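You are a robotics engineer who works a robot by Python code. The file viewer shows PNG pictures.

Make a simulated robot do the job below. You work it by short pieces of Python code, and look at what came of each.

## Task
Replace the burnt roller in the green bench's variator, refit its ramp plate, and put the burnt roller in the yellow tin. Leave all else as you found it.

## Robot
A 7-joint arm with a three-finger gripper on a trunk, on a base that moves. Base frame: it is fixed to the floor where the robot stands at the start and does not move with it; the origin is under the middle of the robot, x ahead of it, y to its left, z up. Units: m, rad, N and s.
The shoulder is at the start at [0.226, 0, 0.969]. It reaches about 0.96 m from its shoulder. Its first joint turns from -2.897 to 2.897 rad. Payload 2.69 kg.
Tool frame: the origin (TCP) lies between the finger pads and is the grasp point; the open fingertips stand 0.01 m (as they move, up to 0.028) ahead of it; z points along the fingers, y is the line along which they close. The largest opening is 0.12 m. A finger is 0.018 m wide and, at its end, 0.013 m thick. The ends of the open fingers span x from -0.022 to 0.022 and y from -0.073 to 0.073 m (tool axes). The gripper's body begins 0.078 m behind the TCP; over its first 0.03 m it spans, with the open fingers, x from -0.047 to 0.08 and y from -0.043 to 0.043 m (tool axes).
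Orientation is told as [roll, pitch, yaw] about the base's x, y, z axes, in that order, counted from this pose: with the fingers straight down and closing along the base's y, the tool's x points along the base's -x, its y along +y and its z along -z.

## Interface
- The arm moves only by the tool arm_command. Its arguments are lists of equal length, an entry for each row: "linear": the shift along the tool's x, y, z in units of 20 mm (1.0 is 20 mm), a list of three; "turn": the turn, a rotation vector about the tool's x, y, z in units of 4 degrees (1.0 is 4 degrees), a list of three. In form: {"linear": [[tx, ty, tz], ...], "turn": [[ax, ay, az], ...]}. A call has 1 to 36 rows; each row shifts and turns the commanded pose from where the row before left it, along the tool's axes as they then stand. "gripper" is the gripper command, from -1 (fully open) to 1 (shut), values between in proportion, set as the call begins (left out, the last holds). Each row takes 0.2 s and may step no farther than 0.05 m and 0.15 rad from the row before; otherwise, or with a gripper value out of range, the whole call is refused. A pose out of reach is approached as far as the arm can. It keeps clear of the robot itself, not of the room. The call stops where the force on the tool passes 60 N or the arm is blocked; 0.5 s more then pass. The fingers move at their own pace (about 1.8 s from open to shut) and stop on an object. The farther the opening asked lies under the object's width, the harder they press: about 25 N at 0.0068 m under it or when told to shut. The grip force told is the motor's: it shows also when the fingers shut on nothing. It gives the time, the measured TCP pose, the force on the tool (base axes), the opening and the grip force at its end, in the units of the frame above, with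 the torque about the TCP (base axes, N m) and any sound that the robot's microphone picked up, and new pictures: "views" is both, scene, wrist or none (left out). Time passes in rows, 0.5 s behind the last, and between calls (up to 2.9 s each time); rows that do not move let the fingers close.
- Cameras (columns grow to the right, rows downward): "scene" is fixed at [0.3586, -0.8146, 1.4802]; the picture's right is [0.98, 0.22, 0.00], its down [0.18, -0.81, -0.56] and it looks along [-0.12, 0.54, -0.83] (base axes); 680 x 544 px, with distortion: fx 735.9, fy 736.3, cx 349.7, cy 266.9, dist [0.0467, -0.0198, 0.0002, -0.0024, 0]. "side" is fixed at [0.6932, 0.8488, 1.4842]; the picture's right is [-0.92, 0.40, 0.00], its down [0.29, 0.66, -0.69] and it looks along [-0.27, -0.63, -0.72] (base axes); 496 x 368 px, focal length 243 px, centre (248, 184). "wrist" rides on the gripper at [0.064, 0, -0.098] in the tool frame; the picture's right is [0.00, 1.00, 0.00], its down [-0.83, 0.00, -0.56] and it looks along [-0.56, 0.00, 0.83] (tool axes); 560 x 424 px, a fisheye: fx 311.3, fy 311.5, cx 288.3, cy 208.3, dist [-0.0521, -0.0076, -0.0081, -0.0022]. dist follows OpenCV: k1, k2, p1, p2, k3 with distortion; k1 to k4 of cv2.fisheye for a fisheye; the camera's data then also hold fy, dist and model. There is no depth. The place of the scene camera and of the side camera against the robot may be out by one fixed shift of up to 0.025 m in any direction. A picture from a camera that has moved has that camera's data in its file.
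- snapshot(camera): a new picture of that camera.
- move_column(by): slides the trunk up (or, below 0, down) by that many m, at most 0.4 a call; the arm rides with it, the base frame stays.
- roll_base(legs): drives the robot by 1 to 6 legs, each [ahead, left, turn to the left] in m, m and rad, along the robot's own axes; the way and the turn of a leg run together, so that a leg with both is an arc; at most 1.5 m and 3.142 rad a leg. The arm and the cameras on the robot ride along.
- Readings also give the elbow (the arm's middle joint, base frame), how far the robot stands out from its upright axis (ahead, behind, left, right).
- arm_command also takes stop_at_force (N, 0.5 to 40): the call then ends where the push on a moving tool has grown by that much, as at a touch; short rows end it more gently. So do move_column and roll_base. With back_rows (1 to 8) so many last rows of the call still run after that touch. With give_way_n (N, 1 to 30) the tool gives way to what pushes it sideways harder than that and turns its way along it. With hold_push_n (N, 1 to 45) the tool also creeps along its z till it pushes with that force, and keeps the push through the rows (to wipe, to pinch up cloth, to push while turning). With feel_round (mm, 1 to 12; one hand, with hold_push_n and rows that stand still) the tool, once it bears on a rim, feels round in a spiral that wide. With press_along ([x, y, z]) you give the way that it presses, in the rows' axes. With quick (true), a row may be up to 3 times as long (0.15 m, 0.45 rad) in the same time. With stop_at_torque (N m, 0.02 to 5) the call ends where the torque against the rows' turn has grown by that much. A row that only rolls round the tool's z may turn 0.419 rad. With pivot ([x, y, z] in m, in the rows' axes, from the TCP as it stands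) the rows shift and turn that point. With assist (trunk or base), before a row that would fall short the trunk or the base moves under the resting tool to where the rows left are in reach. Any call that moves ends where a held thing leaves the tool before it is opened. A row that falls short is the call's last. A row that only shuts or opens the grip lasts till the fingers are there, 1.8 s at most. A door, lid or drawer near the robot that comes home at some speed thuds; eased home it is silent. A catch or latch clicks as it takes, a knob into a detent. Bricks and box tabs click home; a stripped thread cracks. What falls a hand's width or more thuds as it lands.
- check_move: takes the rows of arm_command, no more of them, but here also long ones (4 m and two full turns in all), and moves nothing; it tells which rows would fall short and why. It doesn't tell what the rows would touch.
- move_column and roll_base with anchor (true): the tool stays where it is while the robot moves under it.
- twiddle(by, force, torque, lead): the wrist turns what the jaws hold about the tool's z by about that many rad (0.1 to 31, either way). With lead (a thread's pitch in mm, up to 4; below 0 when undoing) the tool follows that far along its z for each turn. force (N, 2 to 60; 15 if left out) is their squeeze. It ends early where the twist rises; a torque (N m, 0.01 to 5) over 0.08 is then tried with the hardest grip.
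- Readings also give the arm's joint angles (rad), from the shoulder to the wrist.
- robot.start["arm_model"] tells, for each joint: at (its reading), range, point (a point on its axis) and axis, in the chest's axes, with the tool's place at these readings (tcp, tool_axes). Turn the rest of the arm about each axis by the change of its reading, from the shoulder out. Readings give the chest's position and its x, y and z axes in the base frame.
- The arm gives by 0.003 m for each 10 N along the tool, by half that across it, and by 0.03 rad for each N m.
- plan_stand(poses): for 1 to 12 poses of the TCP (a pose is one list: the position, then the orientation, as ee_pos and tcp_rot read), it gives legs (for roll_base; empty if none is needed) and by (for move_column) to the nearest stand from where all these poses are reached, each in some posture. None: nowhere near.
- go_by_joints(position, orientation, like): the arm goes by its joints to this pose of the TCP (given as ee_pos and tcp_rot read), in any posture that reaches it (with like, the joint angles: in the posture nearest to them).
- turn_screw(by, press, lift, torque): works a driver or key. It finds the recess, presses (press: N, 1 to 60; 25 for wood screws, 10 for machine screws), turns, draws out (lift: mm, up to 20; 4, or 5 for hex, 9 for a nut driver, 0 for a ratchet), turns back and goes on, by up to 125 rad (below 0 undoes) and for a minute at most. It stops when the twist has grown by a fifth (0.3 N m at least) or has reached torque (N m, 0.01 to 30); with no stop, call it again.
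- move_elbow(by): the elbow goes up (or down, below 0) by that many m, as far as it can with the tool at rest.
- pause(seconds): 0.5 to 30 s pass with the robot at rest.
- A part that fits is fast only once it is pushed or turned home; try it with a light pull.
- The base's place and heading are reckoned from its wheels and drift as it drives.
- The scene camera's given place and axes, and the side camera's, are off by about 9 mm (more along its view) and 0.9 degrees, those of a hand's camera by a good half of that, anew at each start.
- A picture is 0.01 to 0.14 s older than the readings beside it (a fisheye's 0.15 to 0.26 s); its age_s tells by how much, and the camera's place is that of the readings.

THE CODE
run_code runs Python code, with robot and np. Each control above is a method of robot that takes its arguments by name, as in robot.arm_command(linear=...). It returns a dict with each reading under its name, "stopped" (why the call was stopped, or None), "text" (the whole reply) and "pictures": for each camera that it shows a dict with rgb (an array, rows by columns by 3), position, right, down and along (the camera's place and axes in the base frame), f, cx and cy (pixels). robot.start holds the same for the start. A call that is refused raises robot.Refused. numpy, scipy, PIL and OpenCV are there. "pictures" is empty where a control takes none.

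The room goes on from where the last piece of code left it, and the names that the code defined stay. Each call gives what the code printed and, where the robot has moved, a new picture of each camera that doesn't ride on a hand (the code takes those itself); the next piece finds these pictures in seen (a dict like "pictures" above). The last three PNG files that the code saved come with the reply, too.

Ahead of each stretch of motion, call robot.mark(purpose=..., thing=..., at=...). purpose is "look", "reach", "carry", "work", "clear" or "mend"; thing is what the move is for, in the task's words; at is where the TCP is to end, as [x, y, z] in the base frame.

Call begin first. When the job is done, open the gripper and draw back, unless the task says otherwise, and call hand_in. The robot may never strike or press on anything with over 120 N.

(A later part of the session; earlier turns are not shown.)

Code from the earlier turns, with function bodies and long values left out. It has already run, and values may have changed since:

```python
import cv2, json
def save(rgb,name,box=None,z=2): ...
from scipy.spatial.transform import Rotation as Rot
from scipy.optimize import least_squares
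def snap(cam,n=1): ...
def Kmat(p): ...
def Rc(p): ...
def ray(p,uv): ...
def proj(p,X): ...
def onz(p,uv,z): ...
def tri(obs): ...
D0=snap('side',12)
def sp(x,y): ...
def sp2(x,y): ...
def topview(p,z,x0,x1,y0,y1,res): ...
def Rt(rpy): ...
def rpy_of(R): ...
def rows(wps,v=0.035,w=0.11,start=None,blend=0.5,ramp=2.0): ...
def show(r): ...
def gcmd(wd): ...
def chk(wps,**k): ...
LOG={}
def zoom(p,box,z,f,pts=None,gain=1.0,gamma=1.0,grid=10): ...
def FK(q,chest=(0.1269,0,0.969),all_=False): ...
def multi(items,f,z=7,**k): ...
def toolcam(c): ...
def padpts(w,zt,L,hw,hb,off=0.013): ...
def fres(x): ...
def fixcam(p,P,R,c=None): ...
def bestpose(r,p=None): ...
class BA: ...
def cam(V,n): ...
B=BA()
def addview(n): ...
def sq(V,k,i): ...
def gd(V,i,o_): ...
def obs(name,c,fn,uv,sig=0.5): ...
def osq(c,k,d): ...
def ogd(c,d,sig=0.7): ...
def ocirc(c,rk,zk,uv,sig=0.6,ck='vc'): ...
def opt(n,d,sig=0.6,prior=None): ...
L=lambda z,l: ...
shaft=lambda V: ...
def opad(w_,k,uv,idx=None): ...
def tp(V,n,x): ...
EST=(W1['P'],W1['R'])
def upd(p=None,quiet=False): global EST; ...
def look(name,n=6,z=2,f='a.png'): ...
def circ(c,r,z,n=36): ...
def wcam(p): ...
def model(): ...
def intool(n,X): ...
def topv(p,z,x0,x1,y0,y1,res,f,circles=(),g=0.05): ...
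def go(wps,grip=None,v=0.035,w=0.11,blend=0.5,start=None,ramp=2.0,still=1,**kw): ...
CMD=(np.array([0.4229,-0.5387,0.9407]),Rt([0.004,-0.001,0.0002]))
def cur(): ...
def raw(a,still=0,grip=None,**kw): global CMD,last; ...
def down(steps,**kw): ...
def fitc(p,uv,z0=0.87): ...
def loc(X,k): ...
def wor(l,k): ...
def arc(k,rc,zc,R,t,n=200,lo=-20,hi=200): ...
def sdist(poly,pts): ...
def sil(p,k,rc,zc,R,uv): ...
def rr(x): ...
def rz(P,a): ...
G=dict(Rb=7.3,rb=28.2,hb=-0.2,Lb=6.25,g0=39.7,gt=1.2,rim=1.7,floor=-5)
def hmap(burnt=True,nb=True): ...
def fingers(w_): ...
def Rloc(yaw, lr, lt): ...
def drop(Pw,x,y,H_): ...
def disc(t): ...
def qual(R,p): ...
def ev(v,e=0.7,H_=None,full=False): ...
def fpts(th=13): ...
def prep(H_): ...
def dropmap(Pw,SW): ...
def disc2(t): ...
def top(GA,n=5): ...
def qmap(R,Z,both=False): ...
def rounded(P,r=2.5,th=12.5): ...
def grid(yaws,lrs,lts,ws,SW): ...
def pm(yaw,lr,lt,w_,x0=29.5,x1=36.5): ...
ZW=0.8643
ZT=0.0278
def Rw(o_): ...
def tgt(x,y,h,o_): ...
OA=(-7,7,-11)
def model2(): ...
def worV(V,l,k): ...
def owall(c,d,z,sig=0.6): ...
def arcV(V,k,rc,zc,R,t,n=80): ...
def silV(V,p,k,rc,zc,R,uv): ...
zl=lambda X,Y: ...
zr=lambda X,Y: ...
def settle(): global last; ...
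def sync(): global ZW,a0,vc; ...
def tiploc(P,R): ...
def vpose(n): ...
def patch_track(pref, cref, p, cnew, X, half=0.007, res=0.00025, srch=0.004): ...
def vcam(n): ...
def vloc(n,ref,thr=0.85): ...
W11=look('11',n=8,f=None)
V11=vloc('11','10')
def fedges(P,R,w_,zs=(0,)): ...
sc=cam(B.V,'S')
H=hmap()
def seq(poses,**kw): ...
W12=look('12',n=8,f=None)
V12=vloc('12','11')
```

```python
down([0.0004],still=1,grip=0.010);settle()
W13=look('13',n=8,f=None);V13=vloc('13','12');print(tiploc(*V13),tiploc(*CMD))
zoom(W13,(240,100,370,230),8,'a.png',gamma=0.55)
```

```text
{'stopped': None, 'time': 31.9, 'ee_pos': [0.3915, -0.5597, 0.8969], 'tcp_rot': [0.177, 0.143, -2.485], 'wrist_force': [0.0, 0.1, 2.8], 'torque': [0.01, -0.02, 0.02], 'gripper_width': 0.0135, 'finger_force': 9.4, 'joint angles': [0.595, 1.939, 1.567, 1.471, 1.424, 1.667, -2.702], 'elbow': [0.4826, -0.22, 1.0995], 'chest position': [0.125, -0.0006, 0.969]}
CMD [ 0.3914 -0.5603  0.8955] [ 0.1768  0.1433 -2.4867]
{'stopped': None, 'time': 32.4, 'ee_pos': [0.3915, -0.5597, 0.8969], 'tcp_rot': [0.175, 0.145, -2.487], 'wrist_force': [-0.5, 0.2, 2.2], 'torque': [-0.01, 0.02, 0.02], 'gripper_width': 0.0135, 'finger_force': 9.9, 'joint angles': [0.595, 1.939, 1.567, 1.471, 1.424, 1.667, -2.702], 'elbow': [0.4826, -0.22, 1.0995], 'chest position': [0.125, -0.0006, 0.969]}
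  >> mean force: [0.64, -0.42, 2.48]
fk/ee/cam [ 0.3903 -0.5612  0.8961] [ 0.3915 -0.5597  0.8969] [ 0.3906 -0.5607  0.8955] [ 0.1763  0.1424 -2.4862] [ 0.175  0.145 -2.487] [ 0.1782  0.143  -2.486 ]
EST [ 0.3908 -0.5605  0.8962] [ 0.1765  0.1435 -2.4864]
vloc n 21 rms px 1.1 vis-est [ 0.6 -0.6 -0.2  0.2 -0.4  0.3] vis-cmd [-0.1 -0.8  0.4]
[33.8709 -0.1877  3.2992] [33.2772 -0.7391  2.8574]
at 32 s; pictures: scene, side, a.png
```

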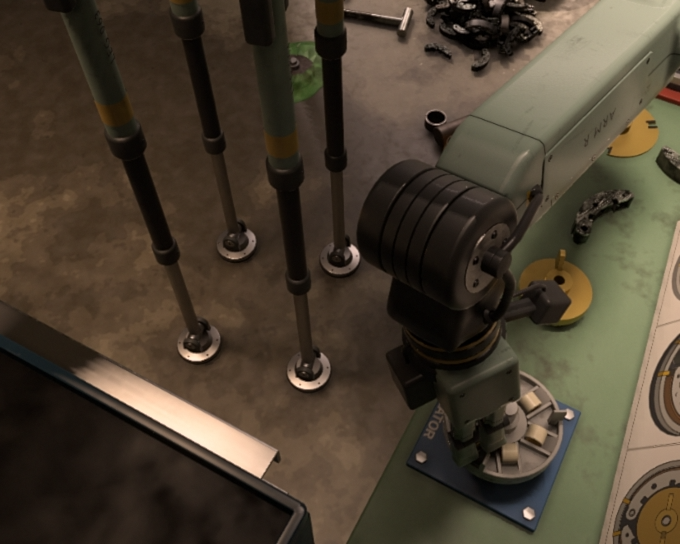

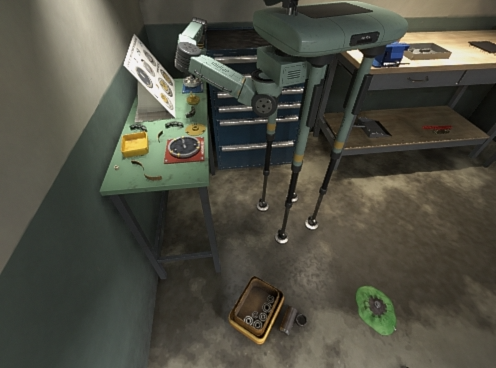

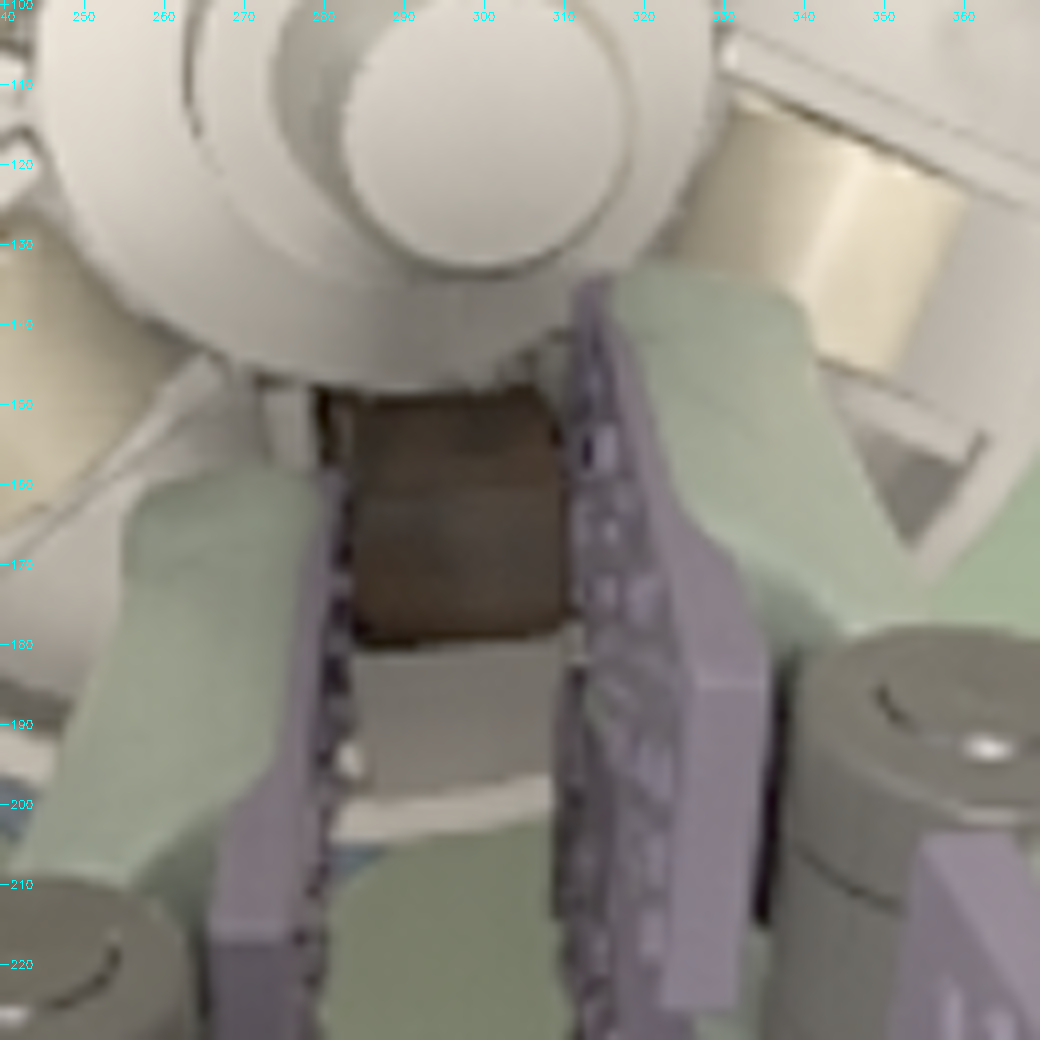

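```python
robot.mark(purpose='carry',thing='burnt roller',at=[0.80,-0.085,0.87])
down([-0.001,-0.0015,-0.002,-0.0025,-0.003,-0.003,-0.002],stop_at_force=10);settle()
W14=look('14',n=8,f=None);V14=vloc('14','11');print(tiploc(*V14),tiploc(*CMD))
z14=zoom(W14,(240,100,370,230),8,'a.png',gamma=0.55)
zoom(W14['S'],(435,385,545,495),9,'b.png',gamma=0.5)
```

```text
{'stopped': None, 'time': 34.1, 'ee_pos': [0.392, -0.5609, 0.9096], 'tcp_rot': [0.176, 0.145, -2.487], 'wrist_force': [0.2, 0.0, 0.4], 'torque': [0.01, -0.02, 0.01], 'gripper_width': 0.0135, 'finger_force': 9.6, 'joint angles': [0.599, 1.957, 1.555, 1.457, 1.41, 1.684, -2.693], 'elbow': [0.4812, -0.2156, 1.103], 'chest position': [0.1251, -0.0007, 0.969]}
CMD [ 0.3914 -0.5603  0.9105] [ 0.1768  0.1433 -2.4867]
{'stopped': None, 'time': 34.6, 'ee_pos': [0.3921, -0.5608, 0.9093], 'tcp_rot': [0.176, 0.145, -2.487], 'wrist_force': [1.2, 0.1, 1.1], 'torque': [0.01, 0.02, -0.03], 'gripper_width': 0.0135, 'finger_force': 9.3, 'joint angles': [0.599, 1.957, 1.555, 1.457, 1.41, 1.684, -2.693], 'elbow': [0.4812, -0.2156, 1.103], 'chest position': [0.1251, -0.0007, 0.969]}
  >> mean force: [0.07, 0.02, -0.25]
fk/ee/cam [ 0.3891 -0.561   0.9096] [ 0.3921 -0.5608  0.9093] [ 0.3917 -0.56    0.9088] [ 0.1775  0.1436 -2.4872] [ 0.176  0.145 -2.487] [ 0.1756  0.1422 -2.4873]
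EST [ 0.391  -0.5606  0.9092] [ 0.1764  0.1436 -2.4871]
vloc n 18 rms px 0.76 vis-est [-0.5 -0.2 -0.3  0.3  0.  -0. ] vis-cmd [-0.9 -0.5 -1.6]
[34.2679 -1.0557 16.262 ] [33.2772 -0.7391 17.8574]
at 35 s; pictures: scene, side, a.png, b.png
```

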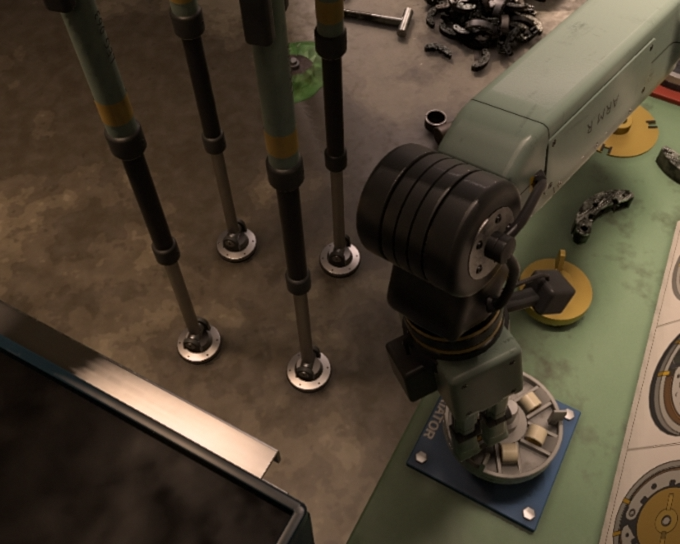

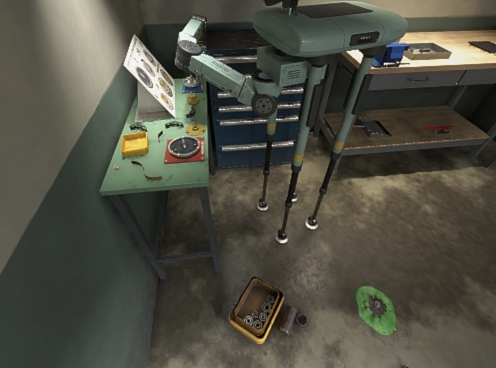

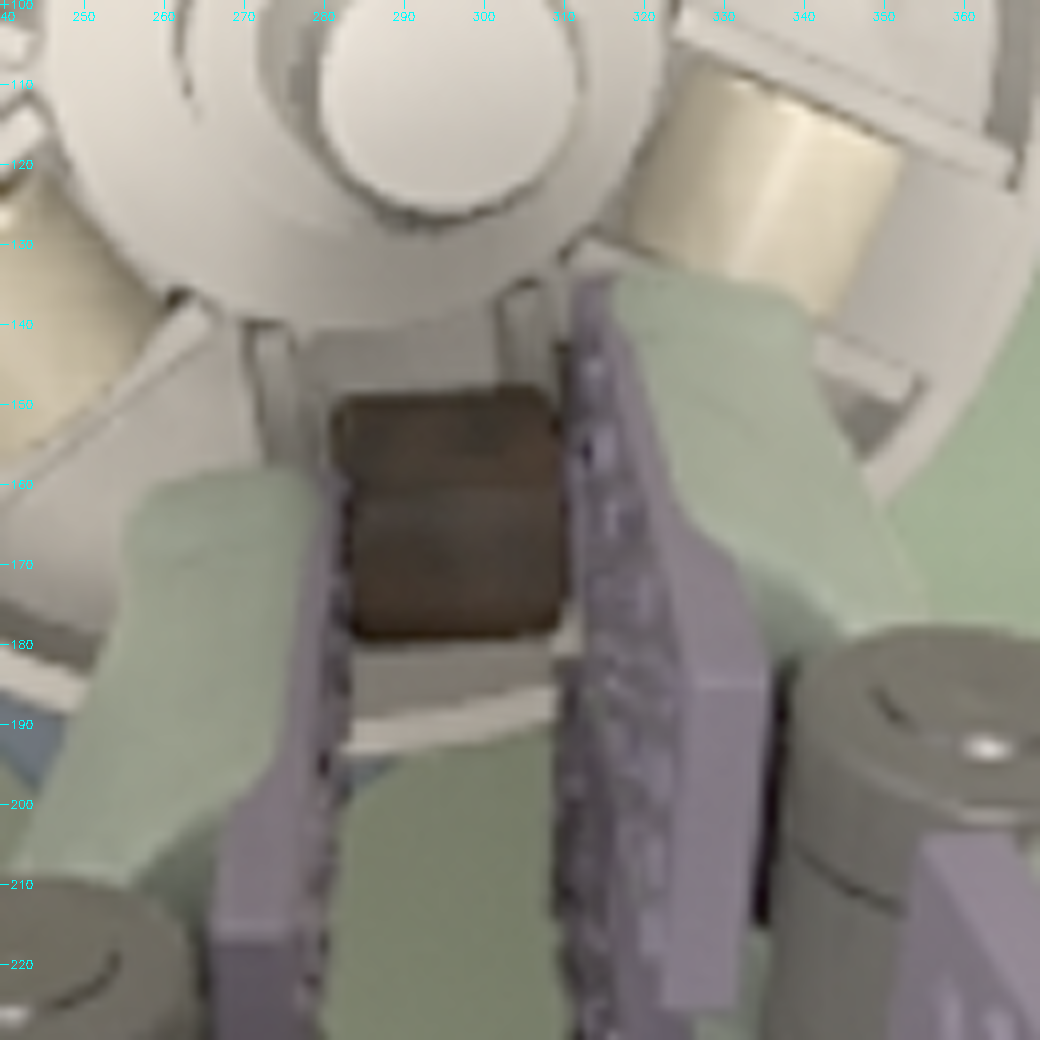

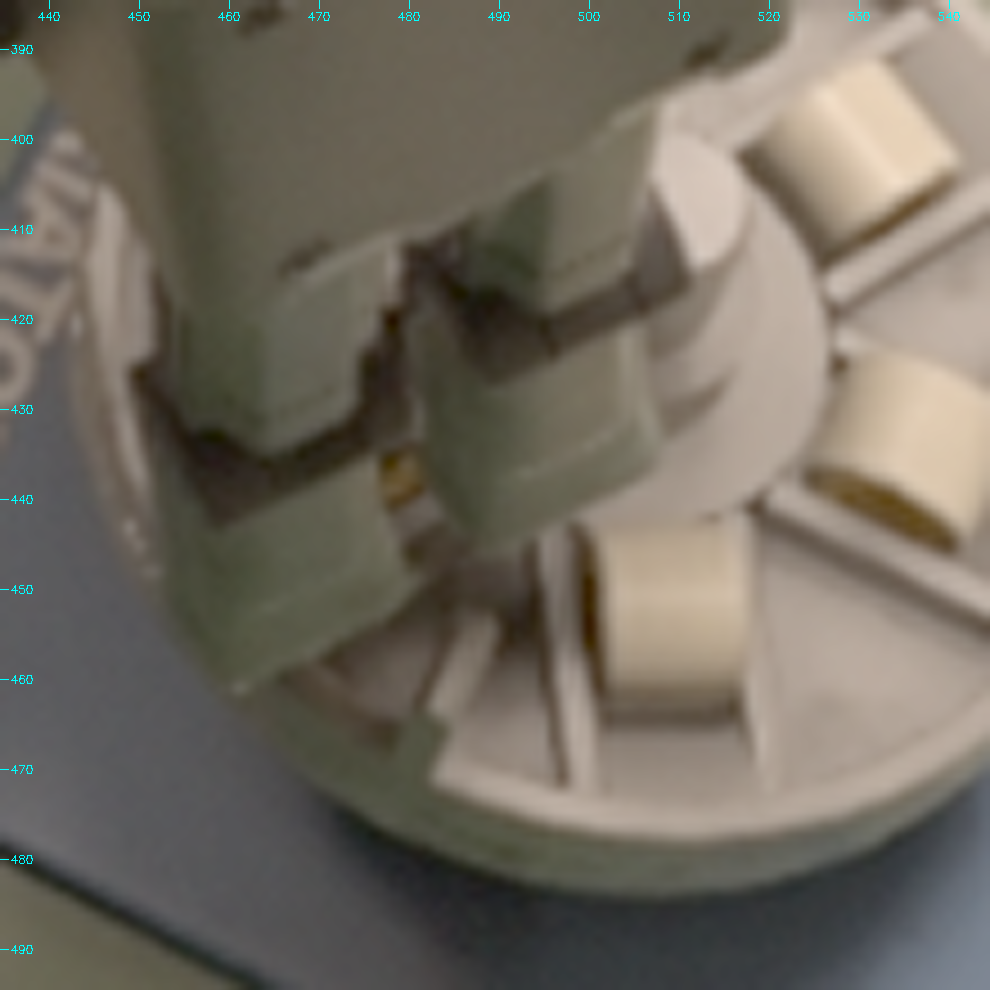

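```python
# side camera: fit shift from known points
kp=[(B.v['jb1'],sp(962,157)),(B.v['jb2'],sp(668,180)),(sq(B.v,'bolt',2),(183,90.8)),(shaft(B.v),(190.8,74.5)),(sq(B.v,'bolt',1),(201.3,88))]
def dcam(c):
    R=Rc(D0)@Rot.from_rotvec(c[3:]).as_matrix(); p=dict(D0); p.update(position=D0['position']+c[:3],right=R[:,0],down=R[:,1],along=R[:,2]);return p
o=least_squares(lambda c:np.r_[(proj(dcam(c),[k[0] for k in kp])-[k[1] for k in kp]).ravel()/0.4,(c[:3]-B.v['sc'][:3])/0.012,c[3:]/0.01],np.zeros(6),x_scale=.001);print(o.x,o.fun[:10]);DC=dcam(o.x)
ZB=0.819
nr=onz(DC,[sp(191,425)],ZB+0.008)[0];print('roller',nr, tri([(DC,sp(191,425)),(cam(B.V,'1'),(520,331.5))]))
print('tin bot',onz(DC,[sp(270,340),sp(482,292)],ZB))
for h in(.04,.045,.05):print('tin top',h,onz(DC,[sp(248,145),sp(460,100),sp(472,245),sp(240,285)],ZB+h)[:,:2].ravel())
print('corner',onz(DC,[sp(42,645),sp(1020,560)],ZB))
print('poster top',onz(DC,[sp2(203,268),sp2(267,87)],1.085))
for yaw in(-0.3,0,0.3,0.6,0.9,1.2):
    for P in([0.775,-0.08,0.95],[0.79,-0.08,0.92]):
        print(yaw,P,proj(fixcam(W14,np.array(P),Rt([0,0,yaw]),B.v['wc']),[nr,[0.79,-0.08,ZB]]).ravel())
```

```text
[-0.0195  0.0099 -0.0224 -0.0059 -0.0053  0.009 ] [-0.0521  0.9146  0.3096 -1.1646  0.8253 -1.7096 -0.806  -0.1378 -0.3326
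  2.1616]
roller [0.8715 0.0141 0.827 ] (array([0.8681, 0.0244, 0.8332]), [array([0.4, 0.2]), array([-0.2,  0.7])])
tin bot [[ 0.8378 -0.0425  0.819 ]
 [ 0.7447 -0.038   0.819 ]]
tin top 0.04 [ 0.8259 -0.1397  0.7295 -0.1362  0.7397 -0.018   0.8367 -0.031 ]
tin top 0.045 [ 0.8246 -0.1314  0.7291 -0.128   0.7392 -0.0107  0.8353 -0.0236]
tin top 0.05 [ 0.8234 -0.1231  0.7286 -0.1197  0.7386 -0.0035  0.834  -0.0162]
corner [[0.9355 0.1164 0.819 ]
 [0.5674 0.2301 0.819 ]]
poster top [[ 0.7284 -0.2813  1.085 ]
 [ 0.647  -0.6842  1.085 ]]
-0.3 [0.775, -0.08, 0.95] [420.7461 192.6221 299.5123 132.3129]
-0.3 [0.79, -0.08, 0.92] [431.8237 196.3568 294.8072 127.5024]
0 [0.775, -0.08, 0.95] [390.8123 220.8335 294.0356 133.006 ]
0 [0.79, -0.08, 0.92] [402.8621 227.1863 294.8072 127.5024]
0.3 [0.775, -0.08, 0.95] [354.9431 240.2253 288.5783 132.186 ]
0.3 [0.79, -0.08, 0.92] [367.3888 249.2285 294.8072 127.5024]
0.6 [0.775, -0.08, 0.95] [315.5543 250.2594 283.6005 129.917 ]
0.6 [0.79, -0.08, 0.92] [327.852  261.9521 294.8072 127.5024]
0.9 [0.775, -0.08, 0.95] [274.9153 250.6944 279.5293 126.3793]
0.9 [0.79, -0.08, 0.92] [286.4945 265.1103 294.8072 127.5024]
1.2 [0.775, -0.08, 0.95] [235.2461 241.4983 276.7268 121.8605]
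1.2 [0.79, -0.08, 0.92] [245.4654 258.6289 294.8072 127.5024]
at 35 s; pictures: none, as the robot has not moved
```

```python
wp=[(CMD[0]+[0,0,0.045],None),([0.47,-0.36,0.96],[0,0,2.1]),([0.59,-0.13,0.955],[0,0,0.7]),([0.778,-0.08,0.935],[0,0,-0.3])]
a=rows(wp,0.03,0.146,blend=0.55,ramp=2.5);print(len(a['linear']),np.linalg.norm(a['turn'],axis=1).max()*np.radians(4))
def trace(a,st=None):
    p,R=st or CMD;o=[]
    for l,t in zip(a['linear'],a['turn']):
        p=p+R@np.array(l)*0.02; R=R@Rot.from_rotvec(np.array(t)*np.radians(4)).as_matrix();o.append((p,R))
    return o
for p,R in trace(a)[:5]:print(tiploc(p,R),rpy_of(R))
t=robot.check_move(**a)['text'];print(t)
if 'every row' in t:
    raw(a);settle();W15=look('15',n=10)
    z15=zoom(W15,(385,155,475,235),12,'b.png',gamma=0.9,grid=5)
```

```text
32 0.14575452875000694
[33.2524 -0.751  23.8017] [ 0.1768  0.1433 -2.487 ]
[32.845  -0.9469 41.0259] [ 0.1762  0.1434 -2.4907]
[26.7834 -3.8671 59.894 ] [ 0.168   0.1445 -2.5457]
[ 12.1896 -10.9416  63.1867] [ 0.148   0.1454 -2.6781]
[ -4.0472 -18.8779  63.5322] [ 0.1259  0.1432 -2.8251]
every row is in reach
{'stopped': None, 'time': 41.3, 'ee_pos': [0.7742, -0.0781, 0.9338], 'tcp_rot': [-0.002, 0.005, -0.295], 'wrist_force': [-0.5, 1.1, 0.4], 'torque': [-0.01, 0.02, 0.01], 'gripper_width': 0.0135, 'finger_force': 10.0, 'joint angles': [-0.604, 1.827, 1.339, 1.431, 1.337, 1.833, 2.548], 'elbow': [0.5277, 0.1697, 1.0677], 'chest position': [0.1252, -0.0007, 0.9694]}
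CMD [ 0.778 -0.08   0.935] [ 0.   0.  -0.3]
{'stopped': None, 'time': 41.8, 'ee_pos': [0.7738, -0.0785, 0.9339], 'tcp_rot': [-0.002, 0.003, -0.293], 'wrist_force': [0.4, 0.2, -0.1], 'torque': [0.02, -0.01, 0.01], 'gripper_width': 0.0135, 'finger_force': 9.5, 'joint angles': [-0.606, 1.827, 1.339, 1.435, 1.339, 1.831, 2.545], 'elbow': [0.5292, 0.1688, 1.0687], 'chest position': [0.1251, -0.0007, 0.9694]}
  >> mean force: [-0.4, 0.13, -0.39]
fk/ee/cam [ 0.7732 -0.0784  0.9325] [ 0.7738 -0.0785  0.9339] [ 0.7741 -0.0796  0.9331] [ 0.0007  0.0031 -0.2928] [-0.002  0.003 -0.293] [ 0.0002  0.0012 -0.2935]
EST [ 0.7737 -0.0788  0.9332] [-0.0004  0.0024 -0.2931]
at 42 s; pictures: scene, side, a.png, b.png
```

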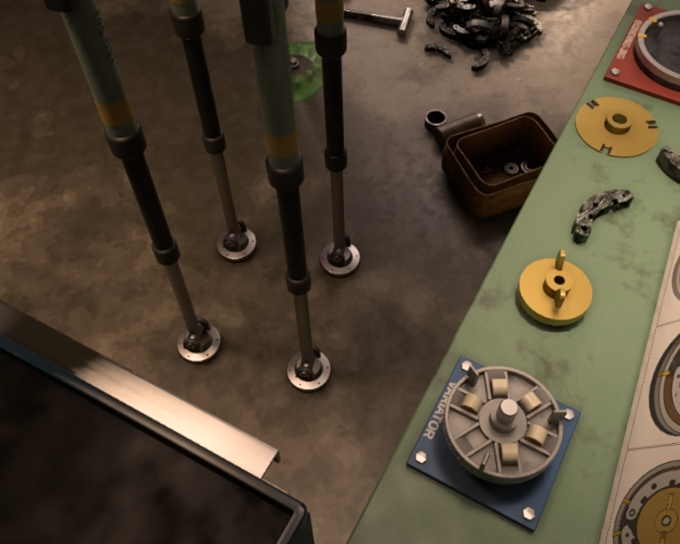

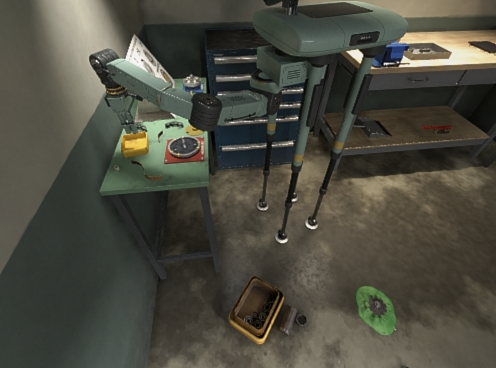

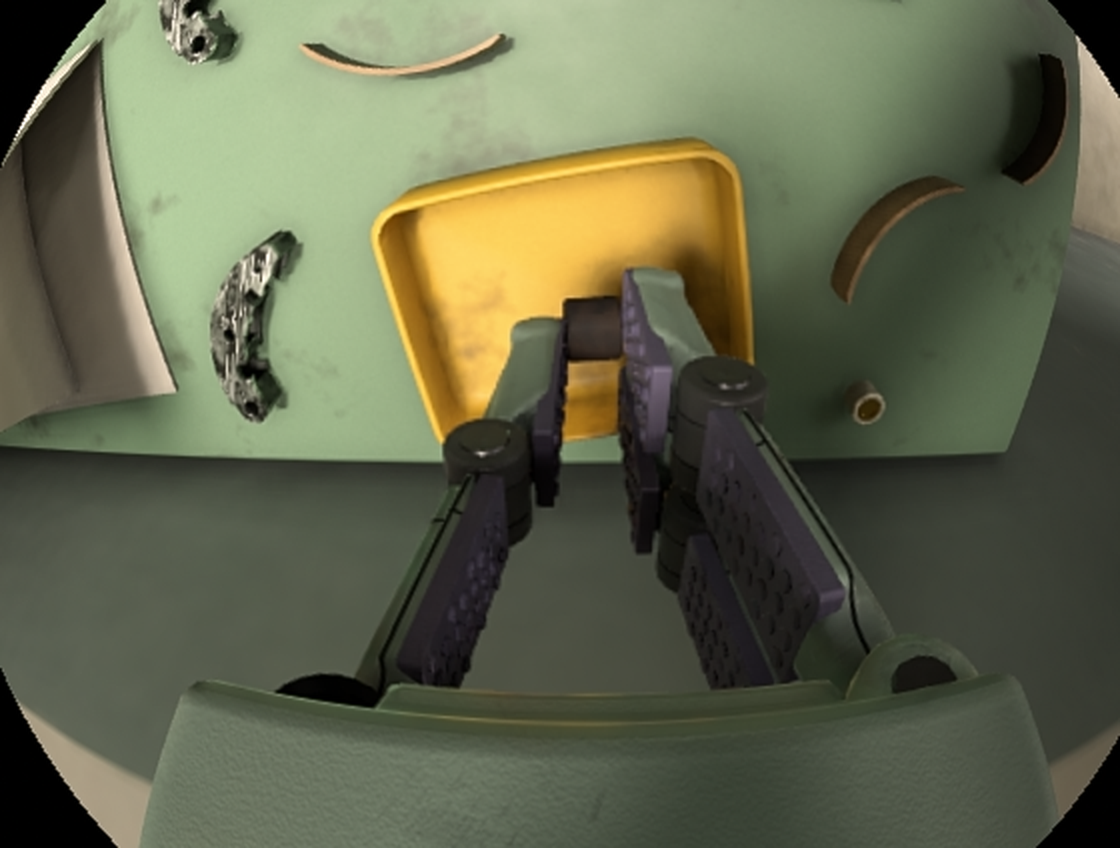

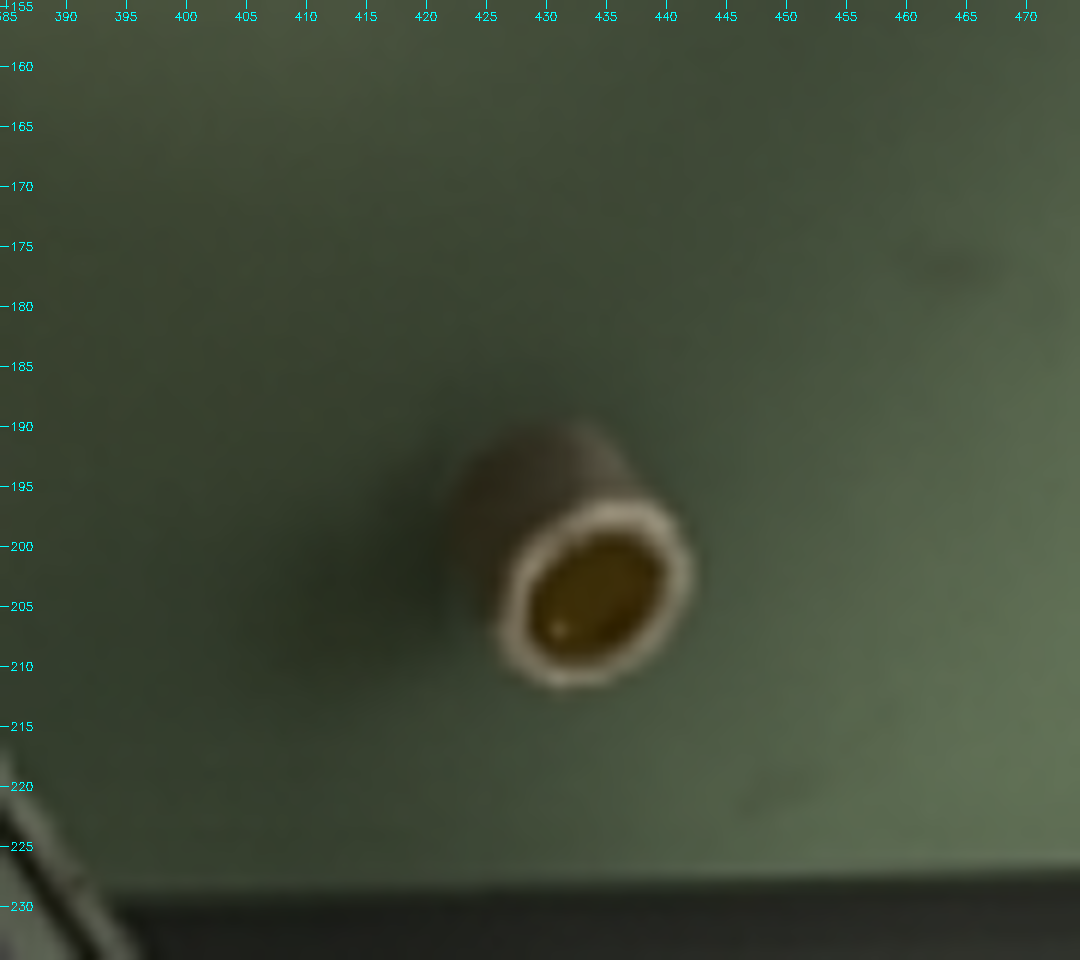

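```python
CMD=EST
c=wcam(W15)
for h in(.035,.04,.045):print(h,onz(c,np.array([(378,222),(730,152),(440,440),(748,350),(595,438)])/2,ZB+h)[:,:2].ravel())
print('roller top',onz(c,[z15(597,594)],ZB+0.013),'bottom edge',onz(c,[z15(505,440)],ZB))
print('back edge',onz(c,np.array([(200,457),(595,462),(1005,452)])/2,ZB))
tv=topv(c,ZB,0.62,1.0,-0.25,0.17,0.0004,'a.png')
S15=snap('scene',8);zs15=zoom(S15,(435,355,575,495),7.5,'b.png',gamma=0.7)
zoom(snap('side',6),(60,30,230,230),5,'c.png',gamma=0.6)
```

```text
0.035 [ 0.7341 -0.1383  0.7441 -0.0261  0.8196 -0.151   0.8138 -0.0331  0.8348
 -0.0944]
0.04 [ 0.7334 -0.1363  0.7431 -0.0271  0.8165 -0.1486  0.8108 -0.0339  0.8313
 -0.0935]
0.045 [ 0.7326 -0.1343  0.742  -0.028   0.8135 -0.1462  0.8079 -0.0347  0.8279
 -0.0927]
roller top [[0.869  0.0212 0.832 ]] bottom edge [[0.8628 0.0188 0.819 ]]
back edge [[ 0.8147 -0.306   0.819 ]
 [ 0.8719 -0.104   0.819 ]
 [ 0.9354  0.118   0.819 ]]
at 42 s; pictures: a.png, b.png, c.png
```

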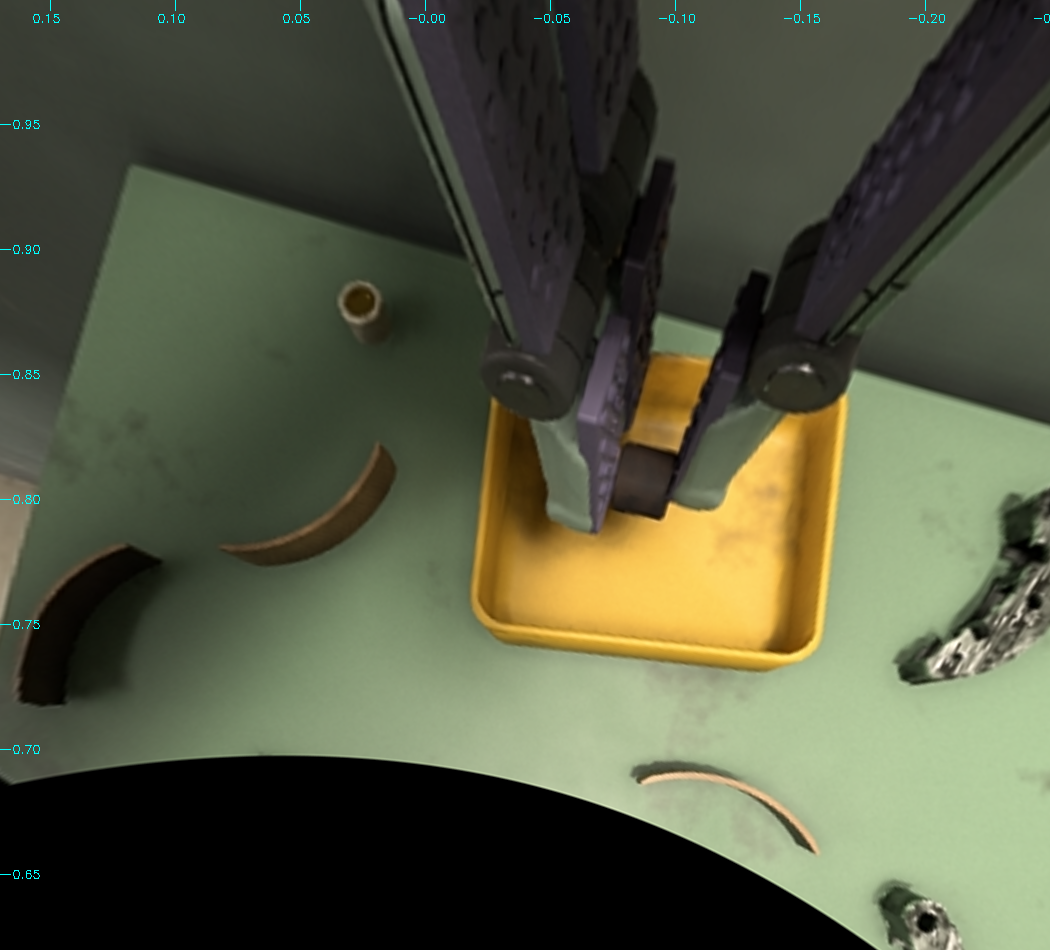

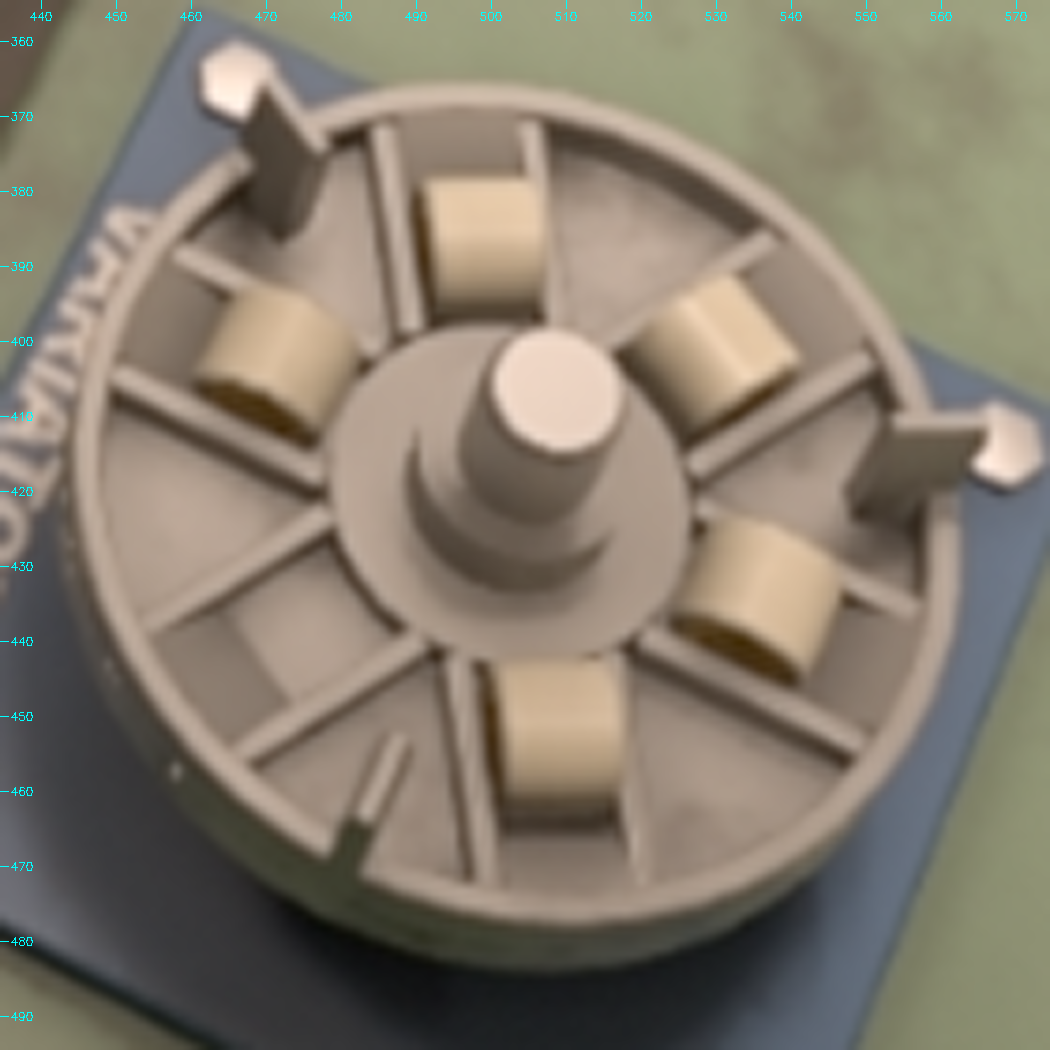

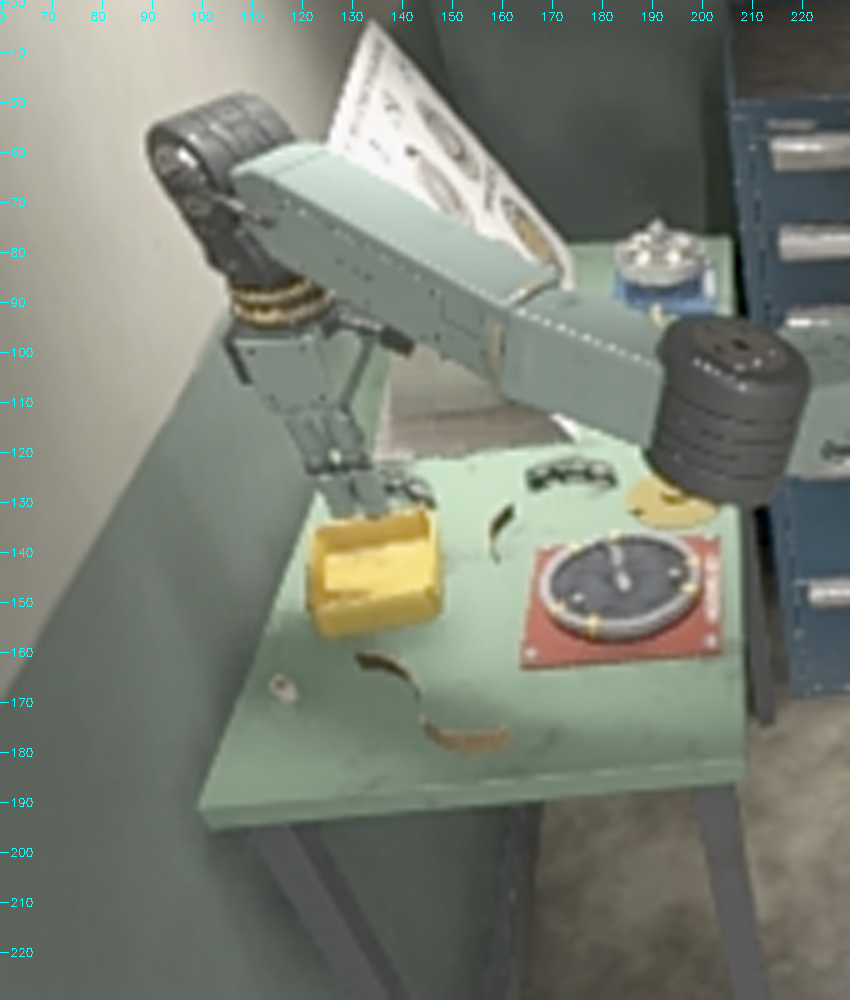

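```python
go([([0.784,-0.086,0.895],None),([0.785,-0.087,0.868],None)],v=0.02,still=0)
down([0.002,0.002,0.0015,0.0015,0.001,0.001,0.001,0.001],stop_at_force=2.5)
settle();W16=look('16',n=8)
z16=zoom(W16,(410,170,500,250),10,'b.png',gamma=0.7,grid=5)
zd=zoom(D0,(0,100,260,368),4,'c.png',gamma=0.5,grid=20)
```

```text
6 rows
{'stopped': None, 'time': 43.4, 'ee_pos': [0.7878, -0.0857, 0.8686], 'tcp_rot': [-0.002, 0.003, -0.293], 'wrist_force': [0.6, 0.1, -0.9], 'torque': [-0.02, 0.04, -0.03], 'gripper_width': 0.0135, 'finger_force': 9.4, 'joint angles': [-0.59, 1.744, 1.415, 1.456, 1.412, 1.744, 2.541], 'elbow': [0.5403, 0.1678, 1.0346], 'chest position': [0.1251, -0.0007, 0.9694]}
CMD [ 0.785 -0.087  0.868] [-0.0004  0.0024 -0.2931]
{'stopped': "stopped in row 7: the force on the tool changed by as much as was asked; the commanded pose now lies on the row's line, as far along as the tool got", 'time': 45.2, 'ee_pos': [0.7882, -0.0863, 0.8634], 'tcp_rot': [-0.002, 0.003, -0.293], 'wrist_force': [-0.1, 0.3, -0.2], 'torque': [-0.04, -0.04, 0.03], 'gripper_width': 0.0132, 'finger_force': 8.9, 'joint angles': [-0.592, 1.735, 1.422, 1.464, 1.419, 1.735, 2.538], 'elbow': [0.5404, 0.1679, 1.0331], 'chest position': [0.1251, -0.0007, 0.9694]}
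fk/ee/cam [ 0.7864 -0.0871  0.8618] [ 0.7882 -0.0863  0.8634] [ 0.7876 -0.0879  0.8617] [-0.0015  0.0019 -0.2935] [-0.002  0.003 -0.293] [ 0.0018  0.0017 -0.2917]
EST [ 0.7874 -0.0871  0.8623] [-0.0006  0.0022 -0.2927]
CMD [ 0.7874 -0.0871  0.8623] [-0.0006  0.0022 -0.2927]
{'stopped': None, 'time': 45.8, 'ee_pos': [0.7883, -0.0864, 0.8634], 'tcp_rot': [-0.002, 0.003, -0.293], 'wrist_force': [0.4, 0.4, 0.0], 'torque': [-0.02, 0.02, -0.01], 'gripper_width': 0.0132, 'finger_force': 9.6, 'joint angles': [-0.592, 1.735, 1.422, 1.464, 1.419, 1.735, 2.538], 'elbow': [0.5404, 0.1679, 1.0331], 'chest position': [0.1251, -0.0007, 0.9694]}
  >> mean force: [0.47, 0.21, -0.4]
fk/ee/cam [ 0.7864 -0.0871  0.8618] [ 0.7883 -0.0864  0.8634] [ 0.7877 -0.088   0.8617] [-0.0015  0.0019 -0.2935] [-0.002  0.003 -0.293] [ 0.0017  0.0017 -0.2918]
EST [ 0.7875 -0.0872  0.8623] [-0.0006  0.0022 -0.2928]
at 46 s; pictures: scene, side, a.png, b.png, c.png
```

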